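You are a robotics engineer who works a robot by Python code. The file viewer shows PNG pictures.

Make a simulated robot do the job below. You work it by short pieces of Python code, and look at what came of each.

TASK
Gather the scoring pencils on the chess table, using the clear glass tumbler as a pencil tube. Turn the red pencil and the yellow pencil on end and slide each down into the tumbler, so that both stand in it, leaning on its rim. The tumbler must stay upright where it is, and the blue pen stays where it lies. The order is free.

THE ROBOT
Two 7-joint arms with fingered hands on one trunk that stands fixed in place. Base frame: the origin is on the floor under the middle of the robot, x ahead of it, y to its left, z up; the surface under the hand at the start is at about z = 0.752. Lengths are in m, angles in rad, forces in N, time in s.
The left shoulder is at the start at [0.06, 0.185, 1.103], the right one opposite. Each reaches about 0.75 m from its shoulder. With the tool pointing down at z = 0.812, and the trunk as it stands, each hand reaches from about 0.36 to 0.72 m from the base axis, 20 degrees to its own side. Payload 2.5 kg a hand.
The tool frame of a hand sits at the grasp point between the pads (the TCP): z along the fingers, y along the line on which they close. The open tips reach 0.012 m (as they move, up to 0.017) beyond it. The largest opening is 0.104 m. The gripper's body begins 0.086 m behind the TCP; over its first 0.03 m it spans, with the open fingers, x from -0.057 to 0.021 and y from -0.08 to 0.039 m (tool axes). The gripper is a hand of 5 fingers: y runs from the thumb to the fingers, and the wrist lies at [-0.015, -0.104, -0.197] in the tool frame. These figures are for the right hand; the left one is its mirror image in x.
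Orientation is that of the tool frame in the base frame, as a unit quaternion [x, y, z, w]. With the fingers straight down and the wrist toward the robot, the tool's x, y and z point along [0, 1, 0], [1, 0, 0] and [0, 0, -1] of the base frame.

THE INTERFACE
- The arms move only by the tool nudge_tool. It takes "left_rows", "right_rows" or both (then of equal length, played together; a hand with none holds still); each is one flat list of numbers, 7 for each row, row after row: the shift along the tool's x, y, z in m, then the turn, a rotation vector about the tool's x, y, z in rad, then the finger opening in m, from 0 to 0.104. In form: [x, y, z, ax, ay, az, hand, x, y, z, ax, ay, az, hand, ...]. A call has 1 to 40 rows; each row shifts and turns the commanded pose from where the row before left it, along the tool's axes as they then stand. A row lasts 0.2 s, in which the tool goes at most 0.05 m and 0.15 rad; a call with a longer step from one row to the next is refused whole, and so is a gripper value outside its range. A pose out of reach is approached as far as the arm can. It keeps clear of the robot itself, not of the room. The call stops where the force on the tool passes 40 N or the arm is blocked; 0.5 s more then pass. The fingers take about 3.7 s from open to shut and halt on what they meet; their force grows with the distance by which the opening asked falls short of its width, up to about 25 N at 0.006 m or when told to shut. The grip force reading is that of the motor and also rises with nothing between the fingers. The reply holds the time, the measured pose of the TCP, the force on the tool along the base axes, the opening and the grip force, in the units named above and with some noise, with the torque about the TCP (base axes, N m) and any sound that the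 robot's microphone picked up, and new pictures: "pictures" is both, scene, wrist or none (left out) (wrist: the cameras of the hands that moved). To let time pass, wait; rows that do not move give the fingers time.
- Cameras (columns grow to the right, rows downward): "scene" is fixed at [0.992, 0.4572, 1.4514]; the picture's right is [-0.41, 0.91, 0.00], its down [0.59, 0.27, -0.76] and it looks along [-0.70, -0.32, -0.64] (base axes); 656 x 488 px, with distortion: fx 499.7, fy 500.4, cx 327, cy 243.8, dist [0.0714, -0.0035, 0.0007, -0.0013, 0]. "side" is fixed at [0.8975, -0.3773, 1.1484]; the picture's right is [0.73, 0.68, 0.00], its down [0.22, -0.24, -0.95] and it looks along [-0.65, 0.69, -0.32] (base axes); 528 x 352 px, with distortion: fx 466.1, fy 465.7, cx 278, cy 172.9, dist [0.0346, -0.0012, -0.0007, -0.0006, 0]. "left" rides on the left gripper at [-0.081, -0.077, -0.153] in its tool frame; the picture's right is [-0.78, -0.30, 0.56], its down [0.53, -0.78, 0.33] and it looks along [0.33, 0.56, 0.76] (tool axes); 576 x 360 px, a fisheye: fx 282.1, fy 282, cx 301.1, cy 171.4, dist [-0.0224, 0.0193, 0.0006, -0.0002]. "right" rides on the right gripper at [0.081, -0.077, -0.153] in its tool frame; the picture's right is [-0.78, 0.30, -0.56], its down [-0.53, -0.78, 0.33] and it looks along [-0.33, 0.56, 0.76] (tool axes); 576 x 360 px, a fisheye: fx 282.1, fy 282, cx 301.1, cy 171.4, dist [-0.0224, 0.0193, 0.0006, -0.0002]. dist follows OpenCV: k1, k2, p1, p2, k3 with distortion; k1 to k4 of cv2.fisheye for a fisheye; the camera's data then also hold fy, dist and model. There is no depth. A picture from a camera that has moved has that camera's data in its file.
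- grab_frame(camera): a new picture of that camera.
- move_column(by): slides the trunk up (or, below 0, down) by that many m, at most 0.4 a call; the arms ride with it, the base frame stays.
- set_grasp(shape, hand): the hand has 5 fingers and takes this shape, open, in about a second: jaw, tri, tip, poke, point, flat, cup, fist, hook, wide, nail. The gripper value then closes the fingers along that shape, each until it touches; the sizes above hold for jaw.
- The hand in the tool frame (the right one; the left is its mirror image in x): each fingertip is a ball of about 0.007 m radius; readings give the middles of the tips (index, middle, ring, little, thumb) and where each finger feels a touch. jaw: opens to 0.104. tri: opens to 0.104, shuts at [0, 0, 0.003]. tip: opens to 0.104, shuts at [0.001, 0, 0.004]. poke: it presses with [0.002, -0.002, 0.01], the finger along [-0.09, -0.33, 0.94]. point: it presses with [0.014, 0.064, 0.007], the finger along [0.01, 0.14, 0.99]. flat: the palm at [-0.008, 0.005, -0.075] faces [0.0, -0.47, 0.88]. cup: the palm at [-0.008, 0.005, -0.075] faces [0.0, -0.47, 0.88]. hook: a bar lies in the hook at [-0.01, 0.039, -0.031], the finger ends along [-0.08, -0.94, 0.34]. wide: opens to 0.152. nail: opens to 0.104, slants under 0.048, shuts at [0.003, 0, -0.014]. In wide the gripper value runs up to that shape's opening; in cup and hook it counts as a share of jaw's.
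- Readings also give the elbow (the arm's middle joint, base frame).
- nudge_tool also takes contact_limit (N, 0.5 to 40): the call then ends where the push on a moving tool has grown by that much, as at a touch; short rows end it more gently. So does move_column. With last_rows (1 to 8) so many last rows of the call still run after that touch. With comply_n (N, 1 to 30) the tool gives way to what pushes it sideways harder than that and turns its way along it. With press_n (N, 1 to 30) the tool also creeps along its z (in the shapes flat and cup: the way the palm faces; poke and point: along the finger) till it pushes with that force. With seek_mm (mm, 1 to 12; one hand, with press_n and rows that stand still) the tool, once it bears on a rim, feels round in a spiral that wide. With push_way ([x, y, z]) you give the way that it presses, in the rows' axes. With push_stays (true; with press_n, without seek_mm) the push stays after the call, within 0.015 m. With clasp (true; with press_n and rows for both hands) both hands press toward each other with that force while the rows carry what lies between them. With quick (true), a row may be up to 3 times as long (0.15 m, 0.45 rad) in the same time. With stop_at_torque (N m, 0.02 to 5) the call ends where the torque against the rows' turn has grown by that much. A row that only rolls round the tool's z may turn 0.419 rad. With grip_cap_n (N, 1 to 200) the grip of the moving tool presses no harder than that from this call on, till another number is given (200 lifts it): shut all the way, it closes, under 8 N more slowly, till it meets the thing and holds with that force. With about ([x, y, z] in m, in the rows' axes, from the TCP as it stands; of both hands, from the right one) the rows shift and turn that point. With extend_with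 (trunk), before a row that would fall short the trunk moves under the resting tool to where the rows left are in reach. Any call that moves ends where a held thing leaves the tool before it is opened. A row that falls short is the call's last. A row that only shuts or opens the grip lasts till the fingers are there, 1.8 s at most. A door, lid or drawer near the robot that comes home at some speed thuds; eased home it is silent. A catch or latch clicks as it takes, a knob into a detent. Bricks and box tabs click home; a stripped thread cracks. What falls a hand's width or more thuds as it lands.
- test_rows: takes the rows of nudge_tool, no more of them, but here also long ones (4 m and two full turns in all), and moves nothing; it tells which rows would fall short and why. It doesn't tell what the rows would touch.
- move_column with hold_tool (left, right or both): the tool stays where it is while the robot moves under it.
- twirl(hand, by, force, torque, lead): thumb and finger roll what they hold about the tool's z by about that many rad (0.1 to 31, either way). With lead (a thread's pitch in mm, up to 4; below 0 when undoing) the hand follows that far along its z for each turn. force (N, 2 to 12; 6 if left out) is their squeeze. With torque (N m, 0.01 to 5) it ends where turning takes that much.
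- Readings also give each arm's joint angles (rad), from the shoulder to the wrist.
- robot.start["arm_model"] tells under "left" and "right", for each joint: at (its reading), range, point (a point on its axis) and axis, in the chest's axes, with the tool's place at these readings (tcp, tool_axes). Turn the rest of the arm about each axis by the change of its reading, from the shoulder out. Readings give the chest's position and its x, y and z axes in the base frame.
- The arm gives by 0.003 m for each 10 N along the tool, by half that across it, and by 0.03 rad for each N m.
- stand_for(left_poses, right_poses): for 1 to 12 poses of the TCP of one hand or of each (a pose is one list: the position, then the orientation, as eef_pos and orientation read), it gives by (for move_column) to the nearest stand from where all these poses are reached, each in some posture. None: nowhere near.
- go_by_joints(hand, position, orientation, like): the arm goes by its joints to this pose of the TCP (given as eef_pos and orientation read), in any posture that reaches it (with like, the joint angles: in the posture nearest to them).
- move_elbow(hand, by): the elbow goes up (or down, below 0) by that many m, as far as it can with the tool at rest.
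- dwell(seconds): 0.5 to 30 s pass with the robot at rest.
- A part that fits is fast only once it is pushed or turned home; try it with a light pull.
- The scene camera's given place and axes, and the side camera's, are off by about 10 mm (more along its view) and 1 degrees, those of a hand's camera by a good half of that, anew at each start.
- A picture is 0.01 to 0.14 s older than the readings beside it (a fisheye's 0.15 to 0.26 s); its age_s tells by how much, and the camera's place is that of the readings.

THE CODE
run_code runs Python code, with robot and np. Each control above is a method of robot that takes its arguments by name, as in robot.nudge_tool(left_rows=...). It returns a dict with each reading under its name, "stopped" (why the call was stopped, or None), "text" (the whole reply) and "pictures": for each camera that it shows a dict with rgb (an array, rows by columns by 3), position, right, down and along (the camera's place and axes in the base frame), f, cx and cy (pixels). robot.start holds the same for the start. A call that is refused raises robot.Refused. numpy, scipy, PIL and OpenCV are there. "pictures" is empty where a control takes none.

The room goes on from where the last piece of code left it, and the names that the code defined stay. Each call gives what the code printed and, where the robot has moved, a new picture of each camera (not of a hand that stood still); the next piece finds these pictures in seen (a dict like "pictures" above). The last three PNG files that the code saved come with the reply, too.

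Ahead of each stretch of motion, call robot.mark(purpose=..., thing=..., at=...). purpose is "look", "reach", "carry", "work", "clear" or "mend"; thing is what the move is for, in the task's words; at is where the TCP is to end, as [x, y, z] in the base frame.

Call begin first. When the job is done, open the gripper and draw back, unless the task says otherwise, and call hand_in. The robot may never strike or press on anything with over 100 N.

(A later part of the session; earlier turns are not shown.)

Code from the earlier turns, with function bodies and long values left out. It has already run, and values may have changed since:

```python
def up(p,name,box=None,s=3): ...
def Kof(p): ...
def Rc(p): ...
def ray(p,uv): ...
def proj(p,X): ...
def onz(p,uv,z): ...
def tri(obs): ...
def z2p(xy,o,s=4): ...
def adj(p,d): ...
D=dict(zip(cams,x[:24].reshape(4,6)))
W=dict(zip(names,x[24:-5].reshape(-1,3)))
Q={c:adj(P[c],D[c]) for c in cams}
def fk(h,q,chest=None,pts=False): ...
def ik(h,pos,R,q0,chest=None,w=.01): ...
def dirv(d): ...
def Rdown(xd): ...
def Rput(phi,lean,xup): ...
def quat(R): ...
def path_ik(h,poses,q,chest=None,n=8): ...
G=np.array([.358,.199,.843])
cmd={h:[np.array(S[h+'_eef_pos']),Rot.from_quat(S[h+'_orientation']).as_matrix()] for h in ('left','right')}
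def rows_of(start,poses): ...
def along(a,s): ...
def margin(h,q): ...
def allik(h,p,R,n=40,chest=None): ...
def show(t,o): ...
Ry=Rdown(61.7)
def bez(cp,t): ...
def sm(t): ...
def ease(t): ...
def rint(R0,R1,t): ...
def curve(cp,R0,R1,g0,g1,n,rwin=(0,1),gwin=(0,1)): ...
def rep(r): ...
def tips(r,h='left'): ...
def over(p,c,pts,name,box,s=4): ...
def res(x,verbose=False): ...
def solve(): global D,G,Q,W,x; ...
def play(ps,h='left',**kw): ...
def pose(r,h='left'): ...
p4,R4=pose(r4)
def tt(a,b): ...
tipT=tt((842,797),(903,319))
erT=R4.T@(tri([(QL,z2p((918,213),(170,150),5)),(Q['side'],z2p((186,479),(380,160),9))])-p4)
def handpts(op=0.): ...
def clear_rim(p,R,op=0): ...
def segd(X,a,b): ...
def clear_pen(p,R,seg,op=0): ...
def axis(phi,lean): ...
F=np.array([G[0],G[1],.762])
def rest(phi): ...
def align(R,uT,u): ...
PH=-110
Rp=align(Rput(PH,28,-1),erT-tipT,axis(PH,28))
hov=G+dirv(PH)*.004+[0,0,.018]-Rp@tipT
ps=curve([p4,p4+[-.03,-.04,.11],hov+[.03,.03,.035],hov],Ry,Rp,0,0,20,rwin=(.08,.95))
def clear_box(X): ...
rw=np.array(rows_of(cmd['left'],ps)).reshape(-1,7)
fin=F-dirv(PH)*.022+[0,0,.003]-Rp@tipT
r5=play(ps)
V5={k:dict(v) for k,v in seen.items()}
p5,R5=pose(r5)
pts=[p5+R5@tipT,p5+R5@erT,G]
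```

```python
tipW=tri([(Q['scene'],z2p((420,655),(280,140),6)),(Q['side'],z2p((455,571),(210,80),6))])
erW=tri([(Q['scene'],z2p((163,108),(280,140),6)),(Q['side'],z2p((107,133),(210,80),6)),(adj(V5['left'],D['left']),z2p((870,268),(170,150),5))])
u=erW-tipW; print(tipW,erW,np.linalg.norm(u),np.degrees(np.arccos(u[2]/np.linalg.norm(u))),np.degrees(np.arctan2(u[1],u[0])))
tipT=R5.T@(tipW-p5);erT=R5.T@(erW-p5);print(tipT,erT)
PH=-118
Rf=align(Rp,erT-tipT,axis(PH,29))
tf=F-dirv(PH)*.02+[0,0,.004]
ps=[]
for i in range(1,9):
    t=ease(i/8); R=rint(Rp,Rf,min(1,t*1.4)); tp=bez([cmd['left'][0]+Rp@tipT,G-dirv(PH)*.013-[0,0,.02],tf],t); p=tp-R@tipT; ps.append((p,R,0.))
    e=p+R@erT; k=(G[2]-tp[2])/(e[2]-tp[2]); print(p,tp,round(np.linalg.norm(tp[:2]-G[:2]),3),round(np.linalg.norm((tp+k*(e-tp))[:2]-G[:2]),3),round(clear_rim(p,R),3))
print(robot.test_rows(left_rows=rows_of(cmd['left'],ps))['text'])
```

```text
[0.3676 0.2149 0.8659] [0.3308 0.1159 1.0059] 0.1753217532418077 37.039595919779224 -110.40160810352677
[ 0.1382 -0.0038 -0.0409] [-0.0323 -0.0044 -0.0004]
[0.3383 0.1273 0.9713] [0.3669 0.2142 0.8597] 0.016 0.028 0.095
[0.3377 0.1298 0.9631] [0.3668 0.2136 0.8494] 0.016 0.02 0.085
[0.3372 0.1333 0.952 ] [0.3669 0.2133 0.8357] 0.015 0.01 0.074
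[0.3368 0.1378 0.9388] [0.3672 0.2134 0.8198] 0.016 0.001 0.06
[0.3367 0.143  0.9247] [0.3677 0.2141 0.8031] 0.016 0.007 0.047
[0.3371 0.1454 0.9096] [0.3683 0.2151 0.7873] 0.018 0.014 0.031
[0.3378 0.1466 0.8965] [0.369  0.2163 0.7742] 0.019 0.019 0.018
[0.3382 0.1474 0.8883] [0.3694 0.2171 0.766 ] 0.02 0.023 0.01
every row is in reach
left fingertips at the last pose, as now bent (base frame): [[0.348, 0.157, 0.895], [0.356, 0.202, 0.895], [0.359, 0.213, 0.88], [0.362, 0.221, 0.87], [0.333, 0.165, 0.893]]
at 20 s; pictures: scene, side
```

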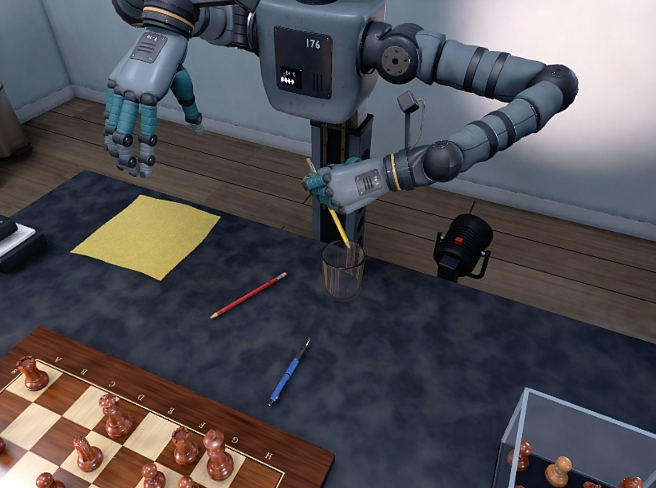

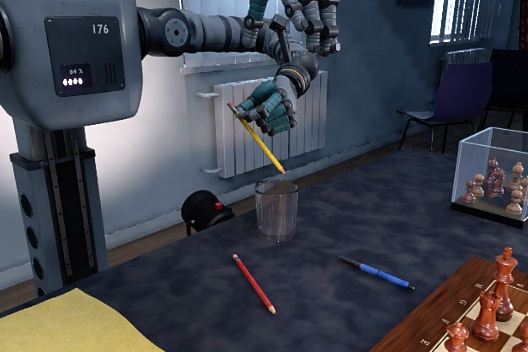

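```python
robot.mark(purpose='carry',thing='yellow pencil',at=[float(v) for v in ps[-1][0]])
r6=play(ps)
```

```text
time_s: 22.7
left_eef_pos: [0.3387, 0.1479, 0.8873]
left_orientation: [0.668, 0.43, -0.492, 0.356]
left_force: [-0.3, 0.4, 0.9]
left_moment: [0.01, 0.01, 0.0]
left_gripper_width: 0.0008
left_gripper_force: 5.3
left_shape: nail
left_fingertips: [[-0.004, 0.0057, -0.0127], [0.0087, -0.0029, -0.057], [0.0247, -0.0055, -0.0643], [0.0367, -0.0057, -0.0691], [-0.002, -0.0105, -0.0149]]
left_touch: [[-0.0011, 0.0005, -0.0096], -, -, -, [-0.0011, -0.006, -0.0112]]
left_joint angles: [-0.108, 1.087, -0.192, 1.798, 2.491, -0.974, -0.288]
left_elbow: [0.0678, 0.4229, 0.9715]
left joints allow a turn about the tool's z of: [1.571, -3.142]
trunk travel left (down, up): [-0.657, 0.193]
chest position: [0.0031, 0.0025, 1.1029]
at 23 s; pictures: scene, left, side
```

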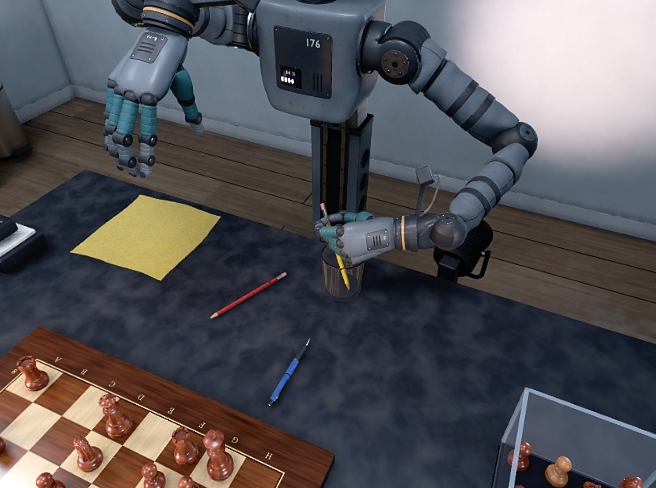

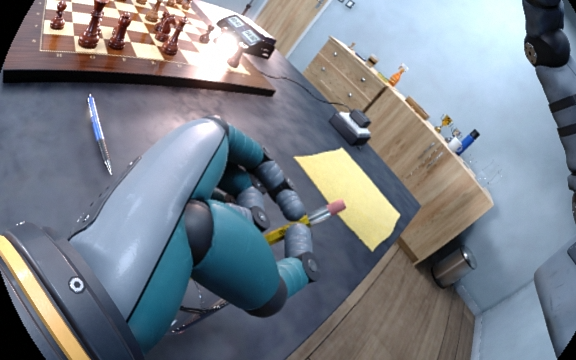

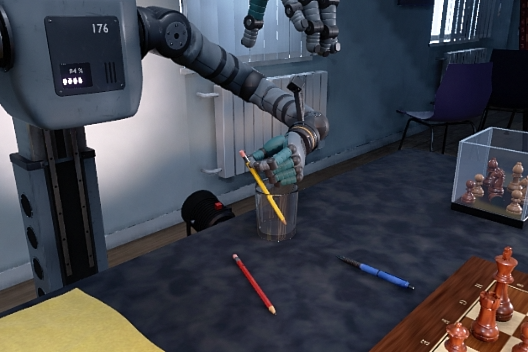

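```python
V6={k:dict(v) for k,v in seen.items()}; p6,R6=pose(r6)
pts=[p6+R6@tipT,p6+R6@erT,G,F]
over(V6['scene'],'scene',pts,'a.png',(280,180,400,310),7); over(V6['side'],'side',pts,'b.png',(210,120,330,250),7)
```

```text
at 23 s; pictures: a.png, b.png
```

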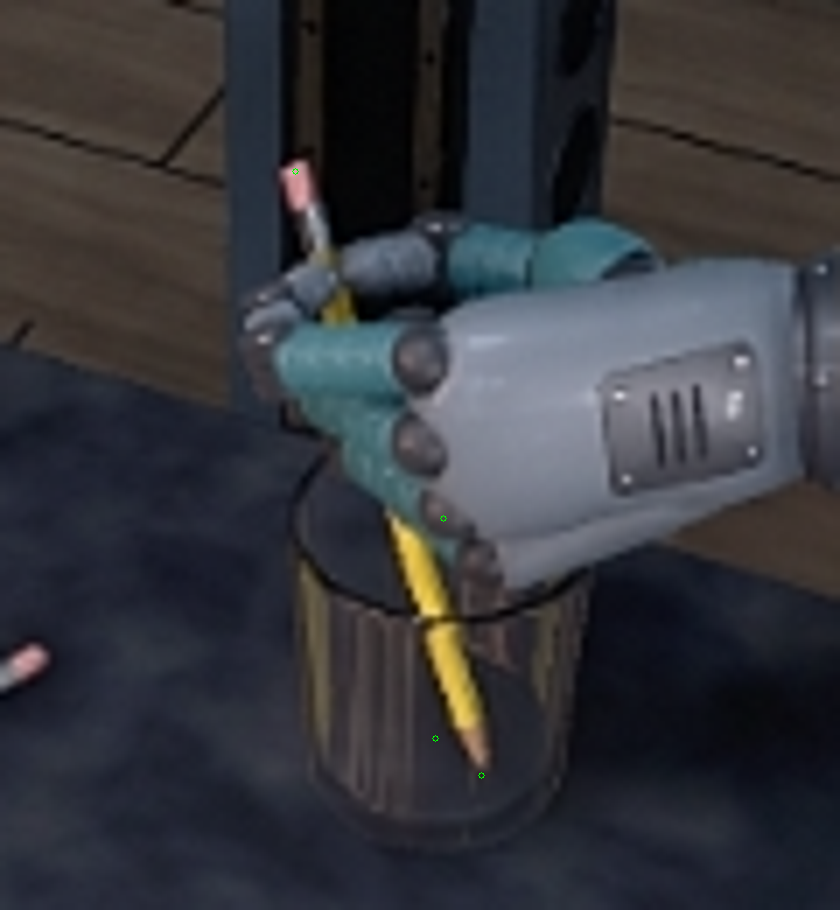

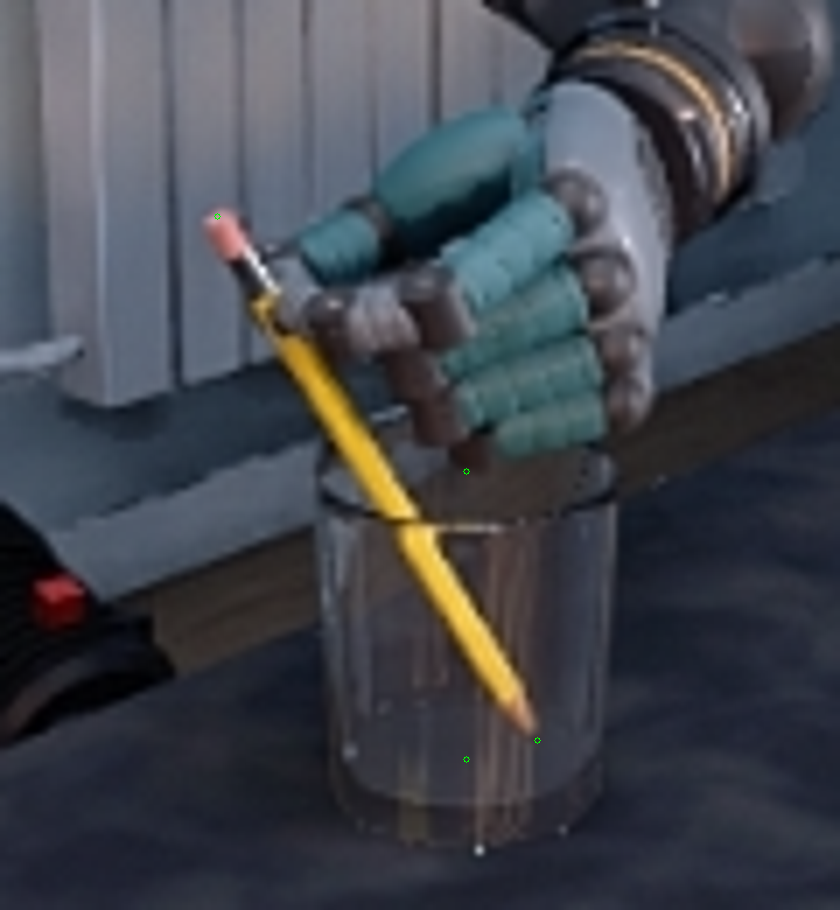

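```python
robot.mark(purpose='clear',thing='yellow pencil',at=[float(v) for v in cmd['left'][0]])
r7=play([(cmd['left'][0],cmd['left'][1],.018)])
```

```text
time_s: 24.2
left_eef_pos: [0.3387, 0.1479, 0.8874]
left_orientation: [0.668, 0.431, -0.492, 0.356]
left_force: [0.3, -0.3, -0.3]
left_mean force: [-0.34, 0.0, -0.05]
left_moment: [-0.03, -0.03, 0.0]
left_gripper_width: 0.0178
left_gripper_force: 0.0
left_shape: nail
left_fingertips: [[-0.0026, 0.0157, -0.0132], [0.0076, -0.004, -0.0485], [0.0256, -0.0079, -0.0576], [0.0363, -0.0068, -0.0634], [-0.0017, -0.0166, -0.0148]]
left_joint angles: [-0.11, 1.087, -0.192, 1.798, 2.491, -0.974, -0.288]
left_elbow: [0.0653, 0.42, 0.9732]
left joints allow a turn about the tool's z of: [1.571, -3.142]
trunk travel left (down, up): [-0.657, 0.193]
chest position: [0.0031, 0.0025, 1.1029]
at 24 s; pictures: scene, left, side
```

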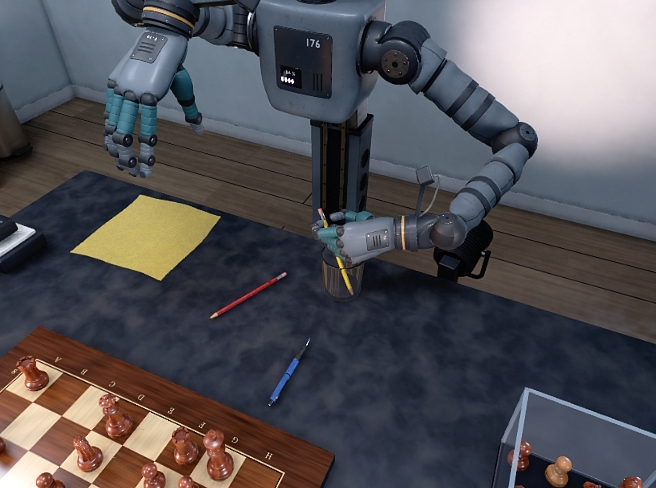

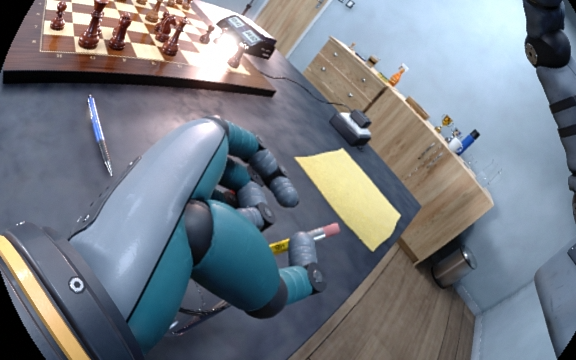

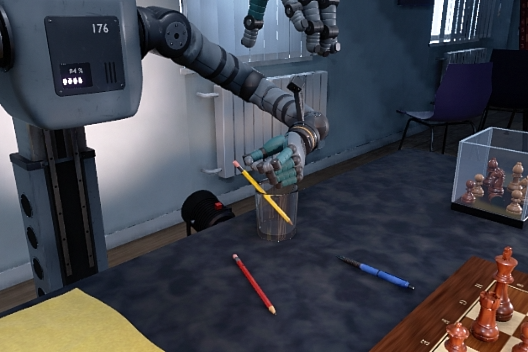

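```python
V7={k:dict(v) for k,v in seen.items()}
pts=[*rest(-118),G,F]
over(V7['scene'],'scene',pts,'a.png',(280,180,400,310),7); over(V7['side'],'side',pts,'b.png',(210,120,330,250),7)
```

```text
at 24 s; pictures: a.png, b.png
```

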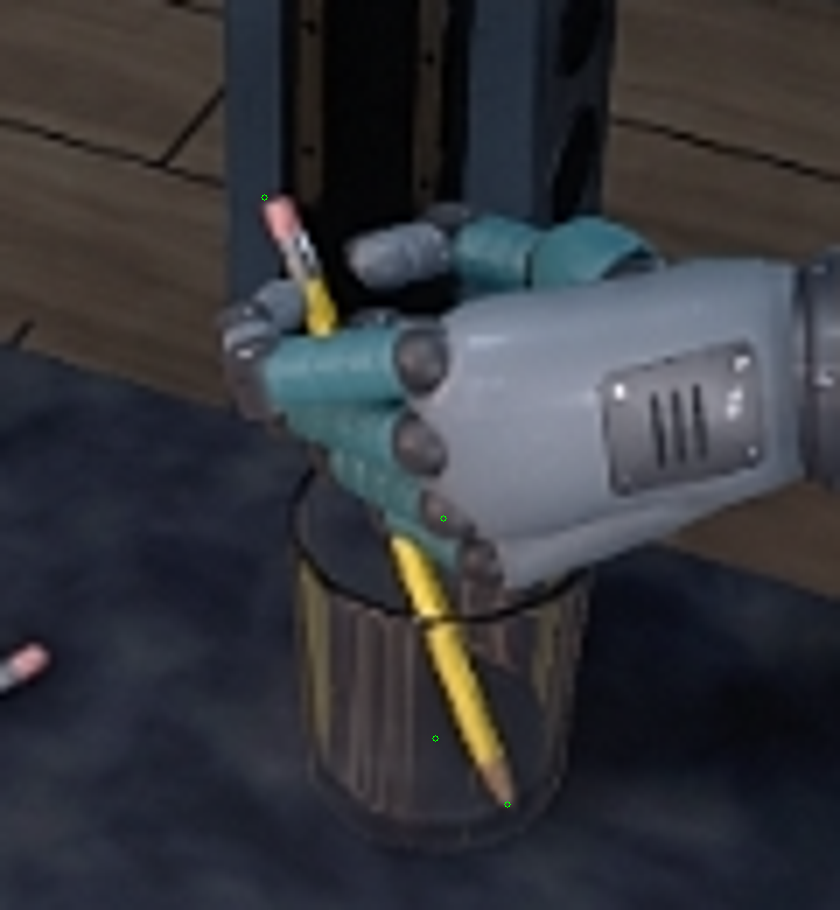

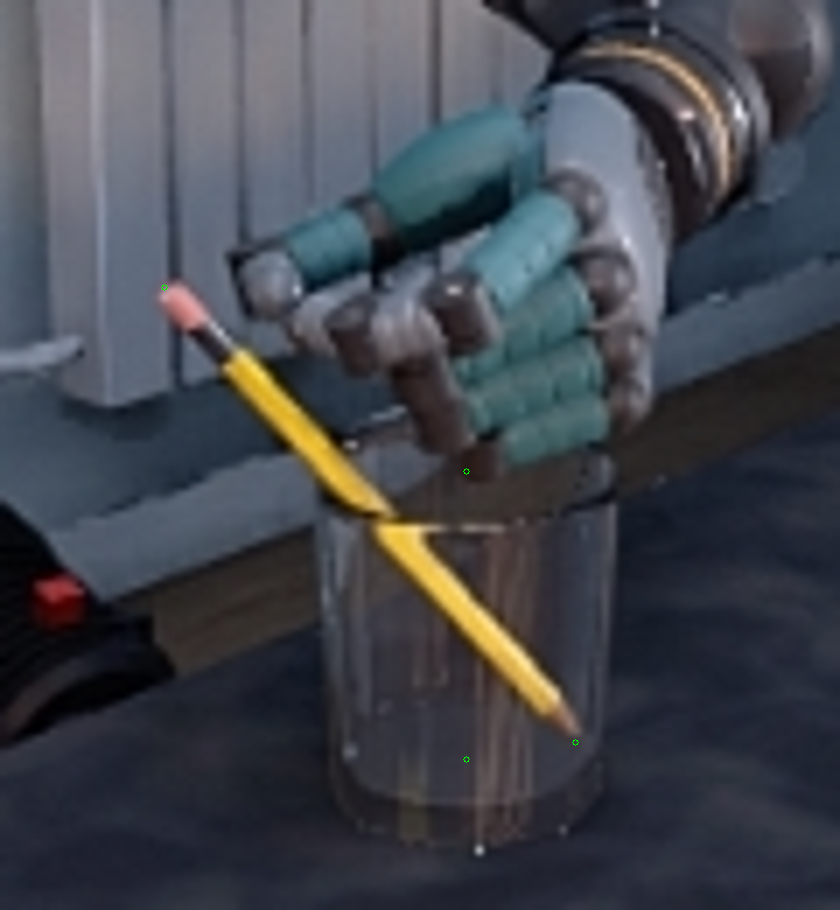

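```python
ya=tri([(Q['scene'],z2p((507,806),(280,180),7)),(Q['side'],z2p((582,742),(210,120),7))]); yb=tri([(Q['scene'],z2p((275,200),(280,180),7)),(Q['side'],z2p((167,289),(210,120),7))])
YS=(ya,yb); print(YS,np.linalg.norm(yb-ya))
Rr=Rdown(-23.5); gr=along('red',.12); print(gr)
prer=gr-Rr@[-.0025,-.001,0]; prer[2]=.768
p7,R7=cmd['left']
ps=curve([p7,p7+[.03,.015,.085],prer+[-.005,.01,.15],prer],R7,Rr,.018,.018,22,rwin=(.05,.9))
q=np.array(r7['left_joint angles'])
for p,R,g in ps:
    q,e=ik('left',p,R,q); pts=fk('left',q,pts=True)[2]; fa=np.linspace(pts[3],pts[5],12)
    print(p,round(clear_rim(p,R,.018),3),round(clear_pen(p,R,YS,.018),3),round(segd(fa,*YS).min(),3),q.round(2),pts[5].round(2),round(e,3))
rw=np.array(rows_of(cmd['left'],ps)).reshape(-1,7); print(np.linalg.norm(rw[:,:3],axis=1).max(),np.linalg.norm(rw[:,3:6],axis=1).max())
lowT=np.array([-.003-.12,-.003,-.009])
Rq=align(Rput(-35,22,1),np.array([1.,0,0]),axis(-5,22)); hq=G+[0,.012,.02]-Rq@lowT
tail=[(prer-[0,0,.022],Rr,.018),(prer+[0,0,.02],Rr,.018)]+curve([prer+[0,0,.02],prer+[0,0,.16],hq+[.03,-.04,.03],hq],Rr,Rq,0,0,14)+[(hq-[0.01,0,.1],Rq,0)]
print(robot.test_rows(left_rows=rows_of(cmd['left'],ps+tail))['text'])
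```

```text
(array([0.3764, 0.2275, 0.7628]), array([0.3219, 0.133 , 0.9002])) 0.17545072436405576
[0.4808 0.0359 0.7568]
[0.3401 0.1482 0.8932] 0.014 0.016 0.212 [-0.08  1.09 -0.2   1.79  2.49 -0.98 -0.27] [0.31 0.37 0.93] 0.0
[0.3429 0.1487 0.8994] 0.021 0.02 0.216 [-0.03  1.09 -0.22  1.78  2.47 -1.01 -0.26] [0.32 0.37 0.93] 0.0
[0.3469 0.1486 0.9062] 0.028 0.025 0.22 [ 0.05  1.08 -0.25  1.75  2.44 -1.06 -0.26] [0.33 0.37 0.94] 0.0
[0.3522 0.1475 0.913 ] 0.035 0.03 0.224 [ 0.15  1.06 -0.28  1.72  2.41 -1.12 -0.27] [0.35 0.37 0.96] 0.0
[0.3587 0.145  0.9192] 0.046 0.036 0.229 [ 0.27  1.02 -0.33  1.68  2.36 -1.19 -0.28] [0.37 0.36 0.97] 0.0
[0.3666 0.1411 0.9241] 0.058 0.042 0.234 [ 0.39  0.98 -0.37  1.63  2.3  -1.27 -0.3 ] [0.39 0.36 0.98] 0.0
[0.3757 0.1355 0.9273] 0.072 0.049 0.235 [ 0.51  0.92 -0.42  1.57  2.24 -1.35 -0.34] [0.41 0.35 0.99] 0.0
[0.3859 0.1284 0.9283] 0.077 0.054 0.231 [ 0.63  0.85 -0.48  1.51  2.18 -1.43 -0.39] [0.43 0.33 1.01] 0.0
[0.3969 0.1199 0.9269] 0.076 0.06 0.224 [ 0.74  0.78 -0.53  1.43  2.12 -1.5  -0.47] [0.45 0.32 1.02] 0.0
[0.4083 0.1103 0.9229] 0.075 0.069 0.215 [ 0.83  0.7  -0.58  1.36  2.05 -1.56 -0.56] [0.47 0.3  1.03] 0.0
[0.4198 0.1001 0.9163] 0.075 0.079 0.205 [ 0.91  0.63 -0.63  1.28  1.99 -1.61 -0.66] [0.49 0.28 1.03] 0.0
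[0.4311 0.0895 0.9071] 0.078 0.09 0.194 [ 0.98  0.56 -0.68  1.2   1.92 -1.65 -0.77] [0.51 0.25 1.04] 0.0
[0.4417 0.0792 0.8956] 0.083 0.102 0.183 [ 1.03  0.49 -0.72  1.13  1.86 -1.67 -0.89] [0.52 0.23 1.04] 0.0
[0.4514 0.0694 0.8821] 0.089 0.114 0.173 [ 1.07  0.43 -0.77  1.06  1.8  -1.68 -1.01] [0.53 0.21 1.04] 0.0
[0.4599 0.0606 0.867 ] 0.097 0.125 0.163 [ 1.1   0.37 -0.81  1.    1.74 -1.67 -1.12] [0.53 0.19 1.03] 0.0
[0.4669 0.0529 0.8509] 0.105 0.127 0.153 [ 1.12  0.33 -0.85  0.96  1.69 -1.66 -1.23] [0.54 0.17 1.03] 0.0
[0.4725 0.0467 0.8343] 0.113 0.117 0.144 [ 1.12  0.29 -0.89  0.92  1.64 -1.63 -1.32] [0.54 0.15 1.02] 0.0
[0.4767 0.0419 0.8179] 0.114 0.109 0.136 [ 1.12  0.26 -0.92  0.9   1.61 -1.61 -1.39] [0.54 0.14 1.01] 0.0
[0.4796 0.0384 0.8024] 0.102 0.102 0.128 [ 1.11  0.24 -0.95  0.87  1.57 -1.58 -1.46] [0.54 0.13 1.  ] 0.0
[0.4813 0.0361 0.7885] 0.091 0.097 0.121 [ 1.1   0.22 -0.96  0.85  1.55 -1.55 -1.51] [0.54 0.13 0.99] 0.0
[0.4823 0.0347 0.7768] 0.082 0.094 0.115 [ 1.09  0.2  -0.97  0.8   1.55 -1.53 -1.54] [0.54 0.12 0.97] 0.0
[0.4827 0.034  0.768 ] 0.075 0.091 0.11 [ 1.08  0.19 -0.97  0.77  1.54 -1.52 -1.57] [0.54 0.12 0.97] 0.0
0.01941110285270502 0.13709128782131513
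every row is in reach
left fingertips at the last pose, as now bent (base frame): [[0.382, 0.194, 0.879], [0.369, 0.23, 0.897], [0.37, 0.237, 0.915], [0.37, 0.239, 0.929], [0.398, 0.223, 0.875]]
at 24 s; pictures: scene, side
```

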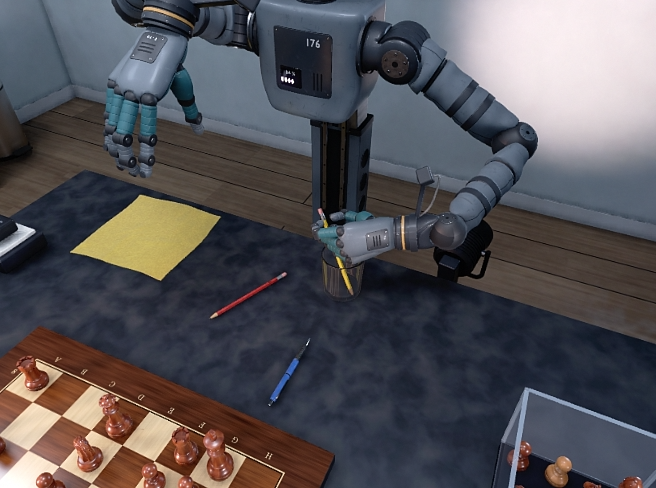

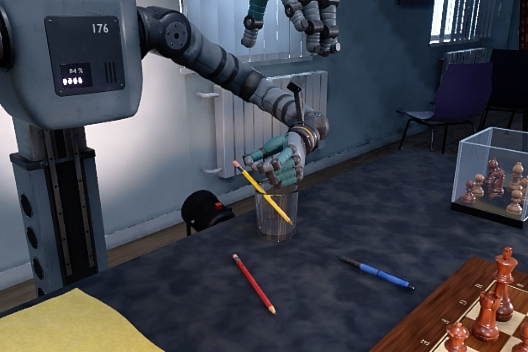

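```python
robot.mark(purpose='reach',thing='red pencil',at=[float(v) for v in prer])
r8=play(ps)
```

```text
time_s: 29.3
left_eef_pos: [0.4826, 0.0345, 0.7672]
left_orientation: [0.979, -0.205, -0.002, -0.002]
left_force: [0.1, -0.4, 0.1]
left_moment: [0.0, -0.01, -0.01]
left_gripper_width: 0.0178
left_gripper_force: 0.0
left_shape: nail
left_fingertips: [[-0.0026, 0.0157, -0.0132], [0.0082, -0.0039, -0.0468], [0.0254, -0.0067, -0.0558], [0.0356, -0.0083, -0.0614], [-0.0017, -0.0166, -0.0148]]
left_joint angles: [1.054, 0.195, -0.929, 0.819, 1.496, -1.539, -1.539]
left_elbow: [0.3012, 0.223, 0.9792]
left joints allow a turn about the tool's z of: [0.175, -3.142]
trunk travel left (down, up): [-0.657, 0.193]
chest position: [0.005, 0.0007, 1.1027]
at 29 s; pictures: scene, left, side
```

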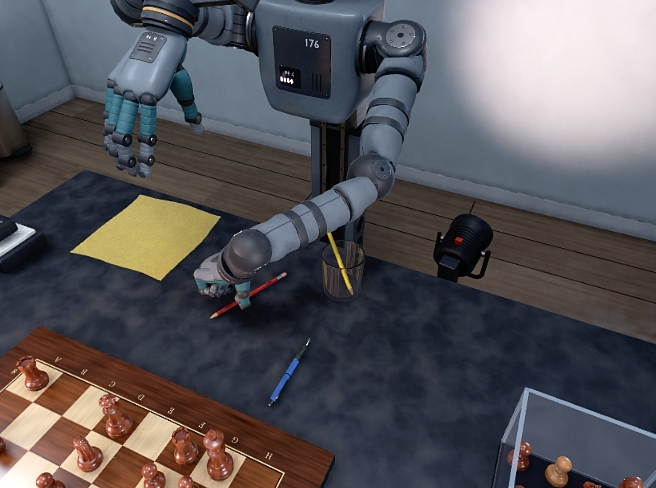

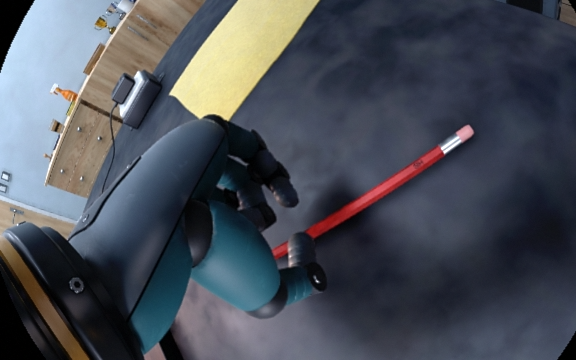

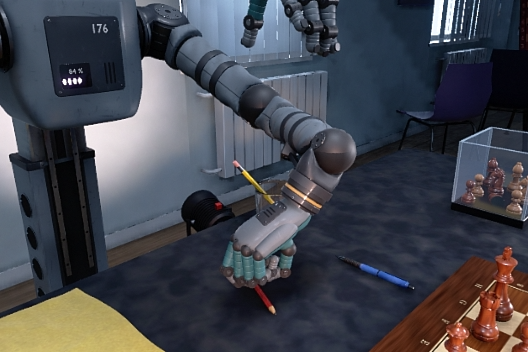

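```python
V8={k:dict(v) for k,v in seen.items()}
T8=tips(r8); mid=(T8[0]+T8[4])/2
pts=np.r_[T8[[0,4]],[W['red_tip'],W['red_er']],[along('red',s) for s in (.04,.08,.1)],[[mid[0],mid[1],.7563]]]
over(V8['left'],'left',pts,'a.png',(230,90,510,310),4)
over(V8['side'],'side',pts,'c.png',(200,220,330,330),8)
print(mid,Rr.T@(mid-gr))
```

```text
[0.4809 0.0357 0.7812] [ 0.0001  0.0002 -0.0244]
at 29 s; pictures: a.png, c.png
```

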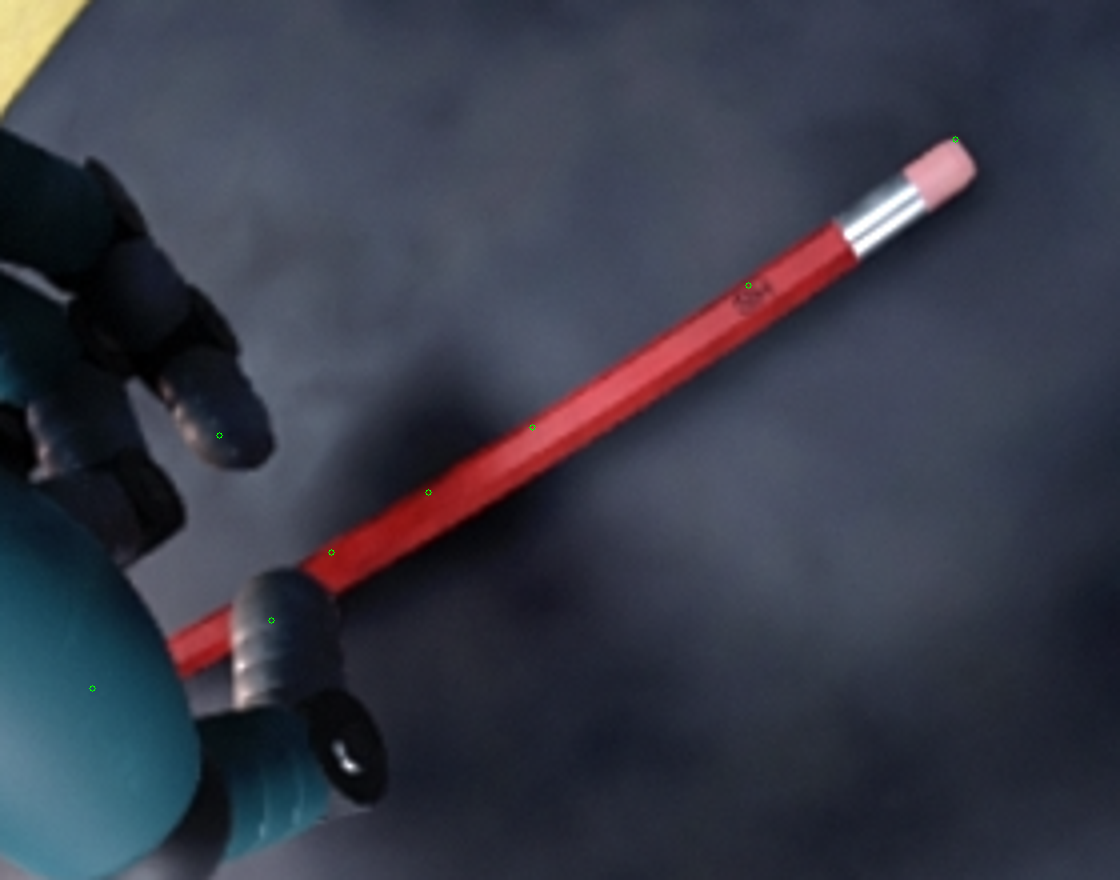

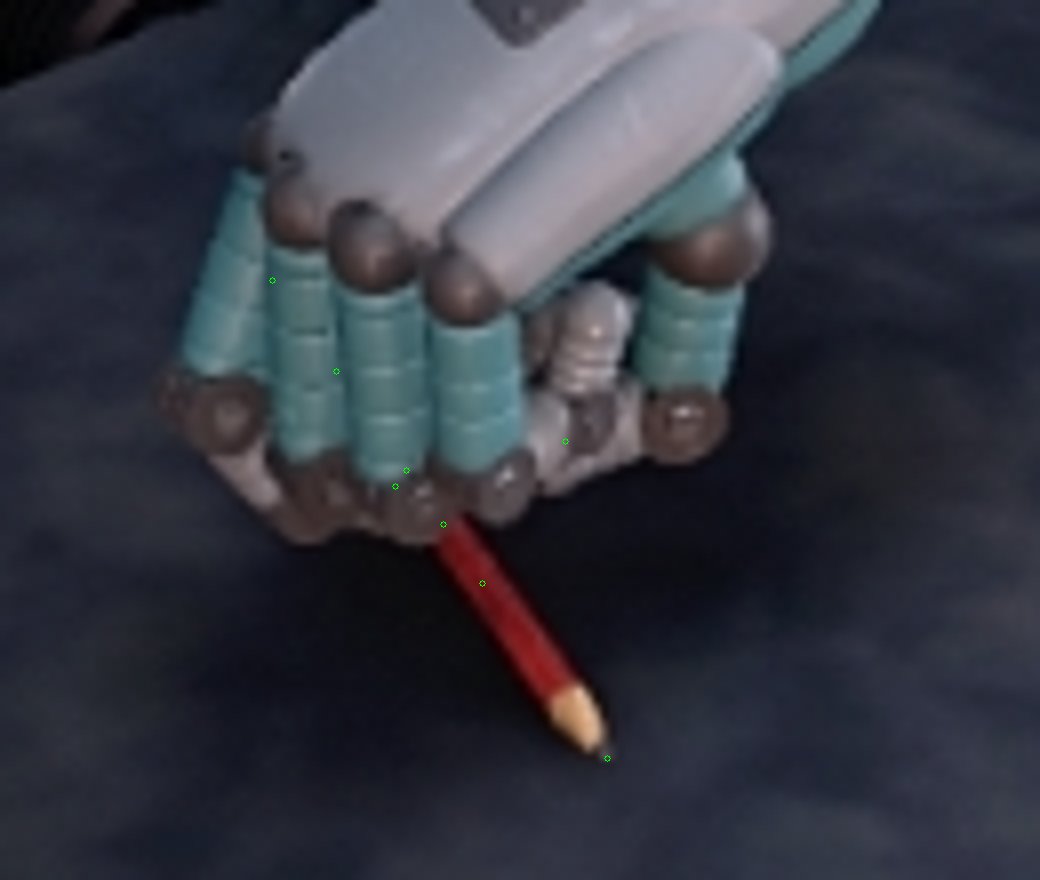

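```python
tgt=cmd['left'][0]+Rr@[0,-.0007,.0195]
robot.mark(purpose='reach',thing='red pencil',at=[float(v) for v in tgt-[0,0,.002]])
r=play(curve([cmd['left'][0],tgt+[0,0,.01],tgt],Rr,Rr,.018,.018,4))
r=robot.nudge_tool(left_rows=[0,0,0,0,0,0,.018]*3,press_n=3); rep(r); print(tips(r)[[0,4]])
r9=robot.nudge_tool(left_rows=[0,0,0,0,0,0,0.]*2,press_n=3,grip_cap_n=5); rep(r9); print(tips(r9)[[0,4]])
```

```text
time_s: 31.1
left_eef_pos: [0.4822, 0.0357, 0.7474]
left_orientation: [0.979, -0.205, -0.002, -0.002]
left_force: [-0.8, 0.8, -0.9]
left_moment: [-0.01, -0.01, -0.02]
left_gripper_width: 0.0178
left_gripper_force: 0.1
left_shape: nail
left_fingertips: [[-0.0026, 0.0157, -0.0132], [0.0082, -0.0039, -0.0468], [0.0254, -0.0067, -0.0558], [0.0356, -0.0083, -0.0614], [-0.0017, -0.0166, -0.0148]]
left_joint angles: [1.037, 0.173, -0.932, 0.752, 1.482, -1.51, -1.595]
left_elbow: [0.2951, 0.2154, 0.9764]
left joints allow a turn about the tool's z of: [0.175, -3.142]
trunk travel left (down, up): [-0.657, 0.193]
chest position: [0.005, 0.0006, 1.1027]
time_s: 32.0
left_eef_pos: [0.4831, 0.0356, 0.7447]
left_orientation: [0.979, -0.205, -0.003, -0.001]
left_force: [-0.9, -0.8, 2.6]
left_mean force: [-0.3, 0.2, 0.91]
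left_moment: [0.0, 0.02, -0.01]
left_gripper_width: 0.0181
left_gripper_force: 0.0
left_shape: nail
left_fingertips: [[-0.0023, 0.016, -0.0141], [0.0082, -0.0039, -0.0468], [0.0254, -0.0067, -0.0558], [0.0356, -0.0083, -0.0614], [-0.0017, -0.0166, -0.0148]]
left_touch: [[-0.0055, 0.015, -0.0075], -, -, -, [-0.0016, -0.0165, -0.0072]]
left_joint angles: [1.038, 0.164, -0.93, 0.731, 1.482, -1.508, -1.609]
left_elbow: [0.2974, 0.2139, 0.9784]
left joints allow a turn about the tool's z of: [0.175, -3.142]
trunk travel left (down, up): [-0.657, 0.193]
chest position: [0.0047, 0.0006, 1.1028]
[[0.4747 0.0218 0.7588]
 [0.4883 0.0514 0.7595]]
time_s: 33.9
left_eef_pos: [0.4838, 0.0343, 0.7455]
left_orientation: [0.979, -0.205, -0.002, -0.001]
left_force: [-0.8, -1.5, 2.8]
left_mean force: [0.84, -1.39, 3.15]
left_moment: [-0.04, 0.06, 0.03]
left_gripper_width: 0.0024
left_gripper_force: 4.6
left_shape: nail
left_fingertips: [[-0.0033, 0.0059, -0.0137], [0.0075, -0.0042, -0.0541], [0.024, -0.0075, -0.0621], [0.0361, -0.0078, -0.0682], [-0.0027, -0.0109, -0.0164]]
left_touch: [[-0.0051, 0.0048, -0.009], -, -, -, [-0.003, -0.005, -0.0121]]
left_joint angles: [1.04, 0.162, -0.93, 0.728, 1.484, -1.506, -1.609]
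left_elbow: [0.2974, 0.2139, 0.9784]
left joints allow a turn about the tool's z of: [0.175, -3.142]
trunk travel left (down, up): [-0.657, 0.193]
chest position: [0.0048, 0.0004, 1.1027]
[[0.4785 0.0302 0.7592]
 [0.4858 0.0453 0.7619]]
at 34 s; pictures: scene, left, side
```

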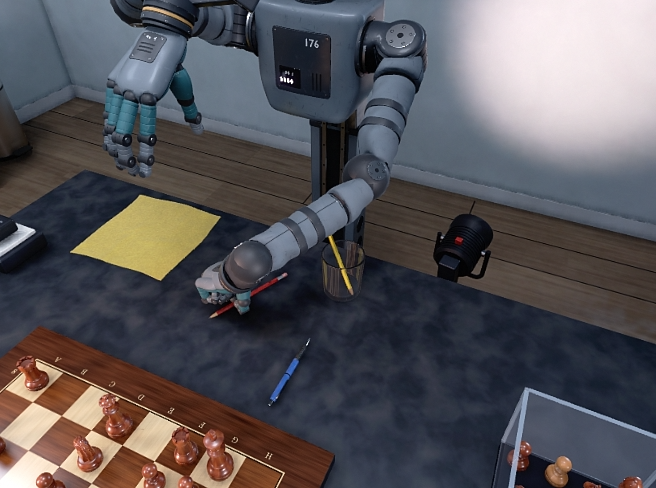

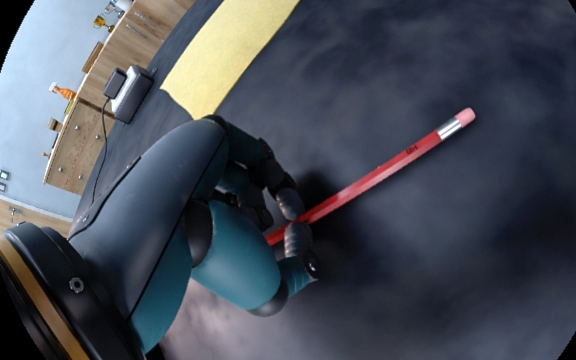

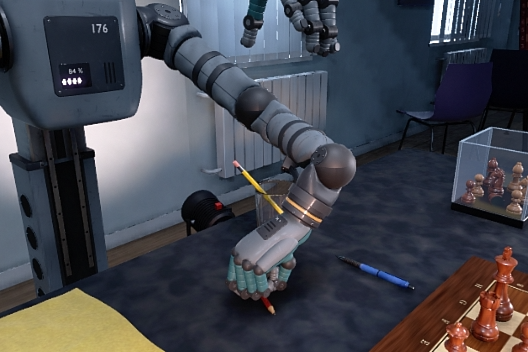

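```python
robot.mark(purpose='carry',thing='red pencil',at=[.483,.035,.785])
r10=robot.nudge_tool(left_rows=[0,0,-.008,0,0,0,0.]*5); rep(r10)
```

```text
time_s: 35.4
left_eef_pos: [0.4842, 0.037, 0.7845]
left_orientation: [0.979, -0.205, -0.002, -0.002]
left_force: [-0.3, -0.3, -0.7]
left_moment: [0.02, 0.0, 0.0]
left_gripper_width: 0.0018
left_gripper_force: 4.8
left_shape: nail
left_fingertips: [[-0.0039, 0.0059, -0.013], [0.0076, -0.0027, -0.0569], [0.0253, -0.0051, -0.0642], [0.0369, -0.006, -0.0682], [-0.0031, -0.0112, -0.0143]]
left_touch: [[-0.0035, 0.0008, -0.011], -, -, -, [-0.0019, -0.0052, -0.0112]]
left_joint angles: [1.068, 0.211, -0.906, 0.867, 1.492, -1.574, -1.497]
left_elbow: [0.2993, 0.2273, 0.9857]
left joints allow a turn about the tool's z of: [0.349, -2.967]
trunk travel left (down, up): [-0.658, 0.192]
chest position: [0.005, 0.0007, 1.1027]
at 35 s; pictures: scene, left, side
```

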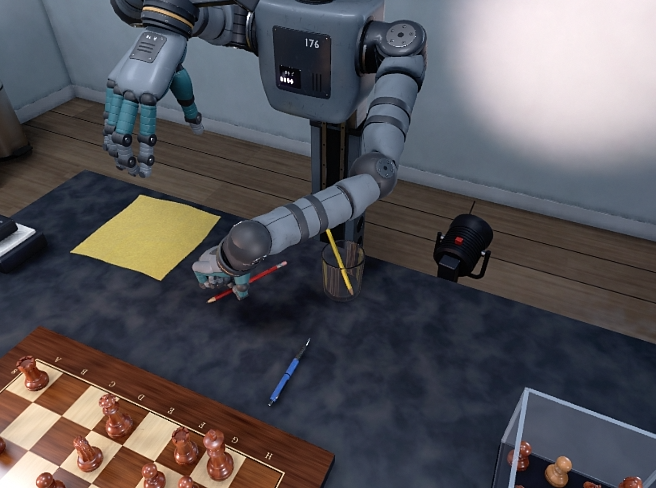

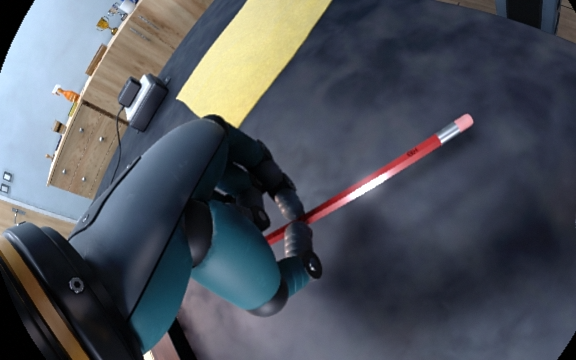

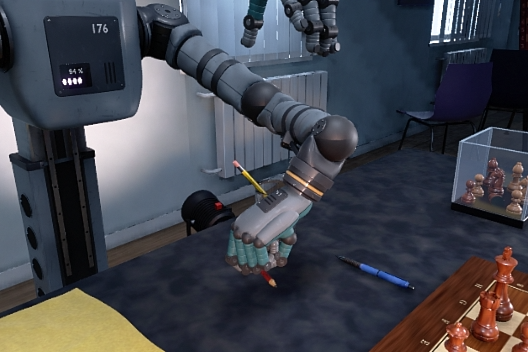

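```python
V10={k:dict(v) for k,v in seen.items()}
p9,R9=pose(r9); p10,R10=pose(r10)
tipT=R9.T@(W['red_tip']-p9); erT=R9.T@(W['red_er']-p9); print(tipT,erT)
pts=[p10+R10@tipT,p10+R10@erT]
over(V10['left'],'left',pts,'a.png',(230,80,510,300),4); over(V10['side'],'side',pts,'b.png',(200,210,330,320),8); over(V10['scene'],'scene',pts,'c.png',(180,230,310,330),8)
```

```text
[ 0.0536 -0.0005 -0.0114] [-0.1234  0.0001 -0.0112]
at 35 s; pictures: a.png, b.png, c.png
```

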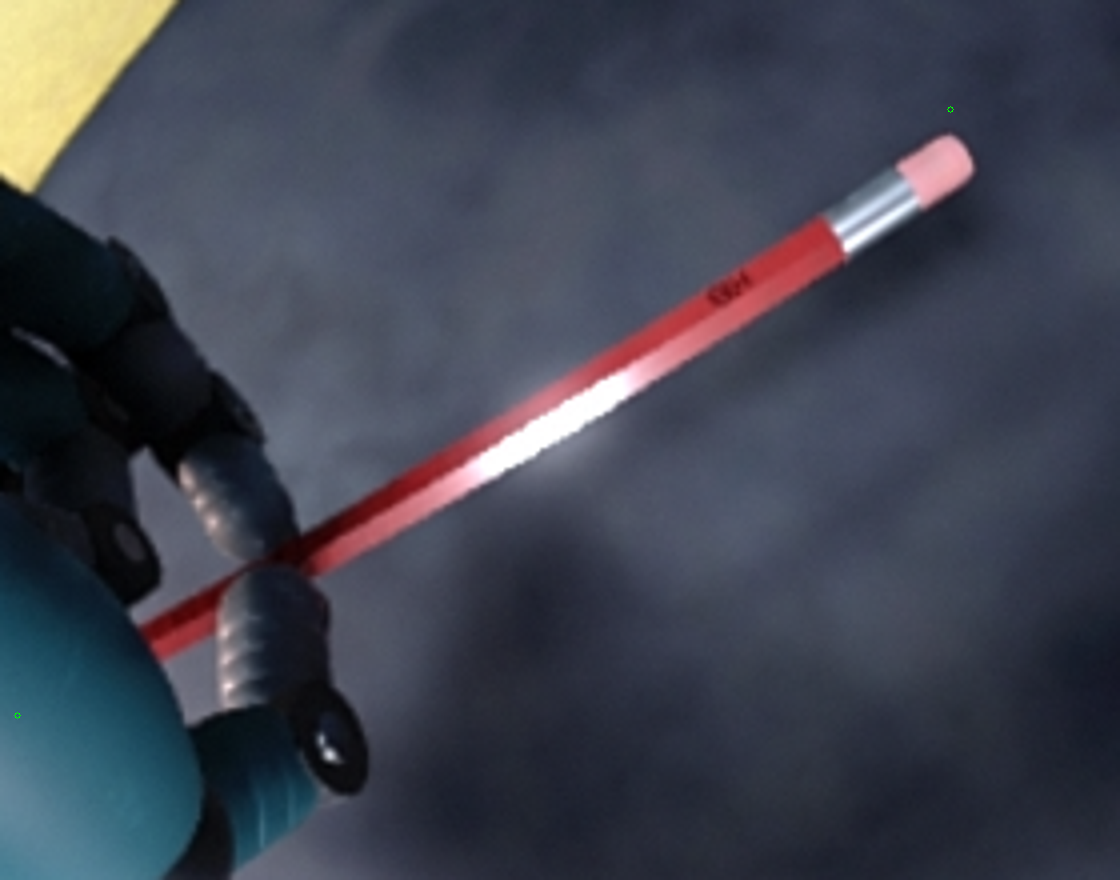

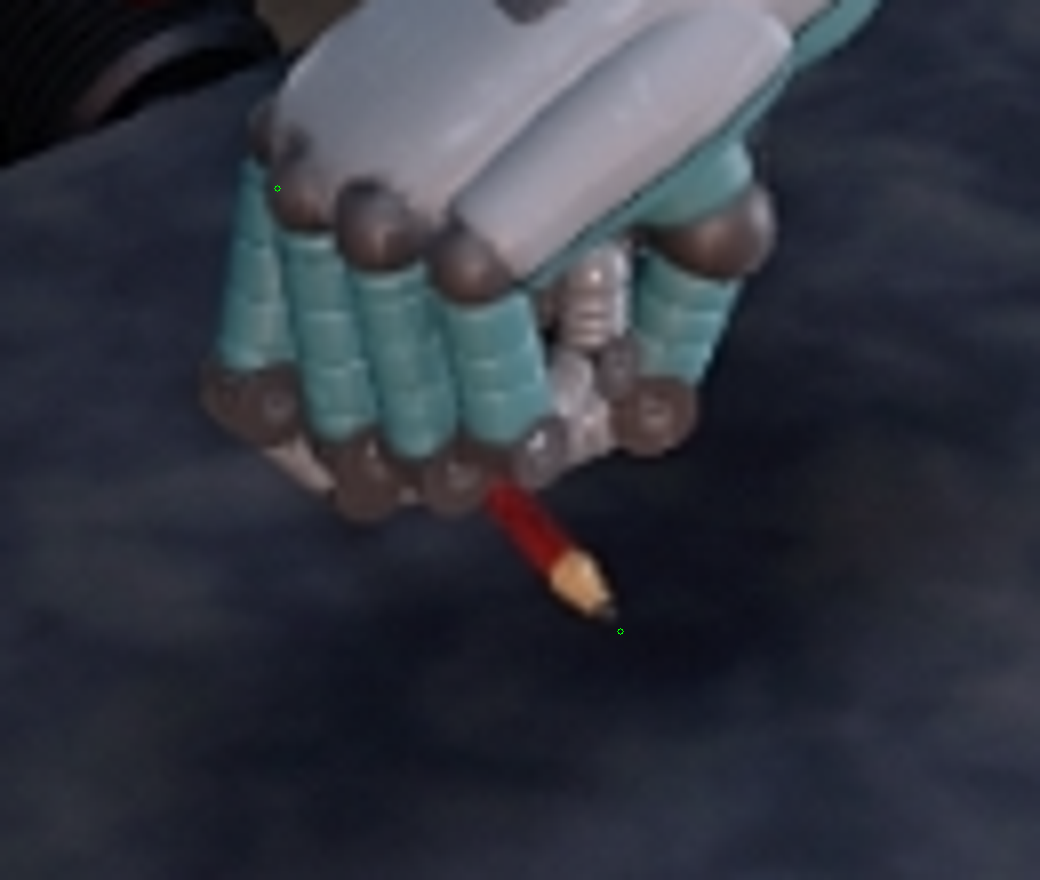

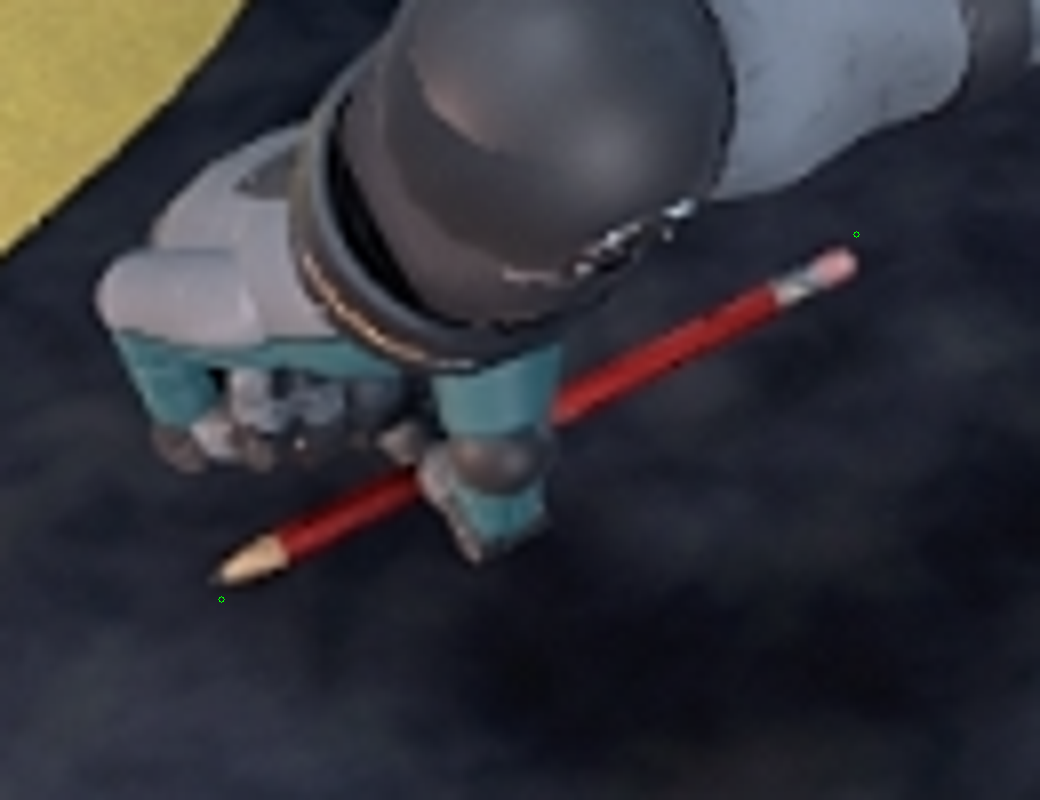

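```python
QL=adj(V10['left'],D['left'])
erT=R10.T@(tri([(QL,z2p((964,150),(230,80),4)),(Q['scene'],z2p((853,258),(180,230),8))])-p10)
tipT=R10.T@(tri([(Q['side'],z2p((615,622),(200,210),8)),(Q['scene'],z2p((208,582),(180,230),8))])-p10)
print(erT,tipT,np.linalg.norm(erT-tipT))
def wall(X):
    k=X[:,2]<G[2]+.003
    if not k.any(): return 1.
    return (.031+(X[k,2]-.762)/.082*.0065-np.linalg.norm(X[k,:2]-G[:2],axis=1)-.0042).min()
def evalp(p,R,op=0.):
    X=np.linspace(p+R@erT,p+R@tipT,80)
    return np.array([segd(X,*YS).min()-.008,wall(X),clear_pen(p,R,YS,op),clear_rim(p,R,op)])
c=[]
for pz in (-35,):
  for pr in (-30,-20,-10,0,10):
    for lean in (22,26):
      R=align(Rput(pz,lean,1),tipT-erT,axis(pr,lean))
      for d in range(100,181,10):
        for rad in (.014,.017,.02):
            low=F+dirv(d)*rad+[0,0,.005]; e=evalp(low-R@erT,R,.016); c.append((min(e[0],e[1],e[2]-.01,e[3]-.005),pz,pr,lean,d,rad,e))
c.sort(key=lambda a:-a[0])
for a in c[:8]+[a for a in c if a[3]==26][:6]: print(a)
```

```text
[-0.1213 -0.0032 -0.0067] [ 0.0551  0.0016 -0.0153] 0.17666286487605357
(np.float64(0.0036501972100087057), -35, 10, 22, 130, 0.02, array([0.0037, 0.0056, 0.0394, 0.0224]))
(np.float64(0.0035446483983640545), -35, 10, 22, 140, 0.02, array([0.0035, 0.0072, 0.0369, 0.0208]))
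(np.float64(0.0029061593631865383), -35, 10, 22, 150, 0.02, array([0.0029, 0.0072, 0.0343, 0.0196]))
(np.float64(0.002300199560068326), -35, 10, 26, 140, 0.02, array([0.0023, 0.0038, 0.0401, 0.0204]))
(np.float64(0.002176705694227841), -35, 0, 22, 130, 0.02, array([0.0022, 0.0072, 0.033 , 0.0214]))
(np.float64(0.002171448408070184), -35, 10, 22, 120, 0.02, array([0.0031, 0.0022, 0.0417, 0.0242]))
(np.float64(0.0019054671118228072), -35, 0, 22, 140, 0.02, array([0.0019, 0.0072, 0.0305, 0.0203]))
(np.float64(0.0018375601674493185), -35, 0, 22, 120, 0.02, array([0.0018, 0.0056, 0.0355, 0.0228]))
(np.float64(0.002300199560068326), -35, 10, 26, 140, 0.02, array([0.0023, 0.0038, 0.0401, 0.0204]))
(np.float64(0.001509520463129516), -35, 10, 26, 150, 0.02, array([0.0015, 0.0071, 0.0374, 0.0185]))
(np.float64(0.0007837688595308725), -35, 0, 26, 130, 0.02, array([0.0008, 0.0038, 0.0359, 0.0207]))
(np.float64(0.00039220332359443145), -35, 0, 26, 140, 0.02, array([0.0004, 0.0071, 0.0332, 0.0189]))
(np.float64(0.0002884181314978902), -35, 10, 26, 130, 0.02, array([0.0025, 0.0003, 0.0427, 0.0226]))
(np.float64(0.0002884181314978555), -35, 0, 26, 120, 0.02, array([0.0006, 0.0003, 0.0386, 0.0224]))
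at 35 s; pictures: none, as the robot has not moved
```

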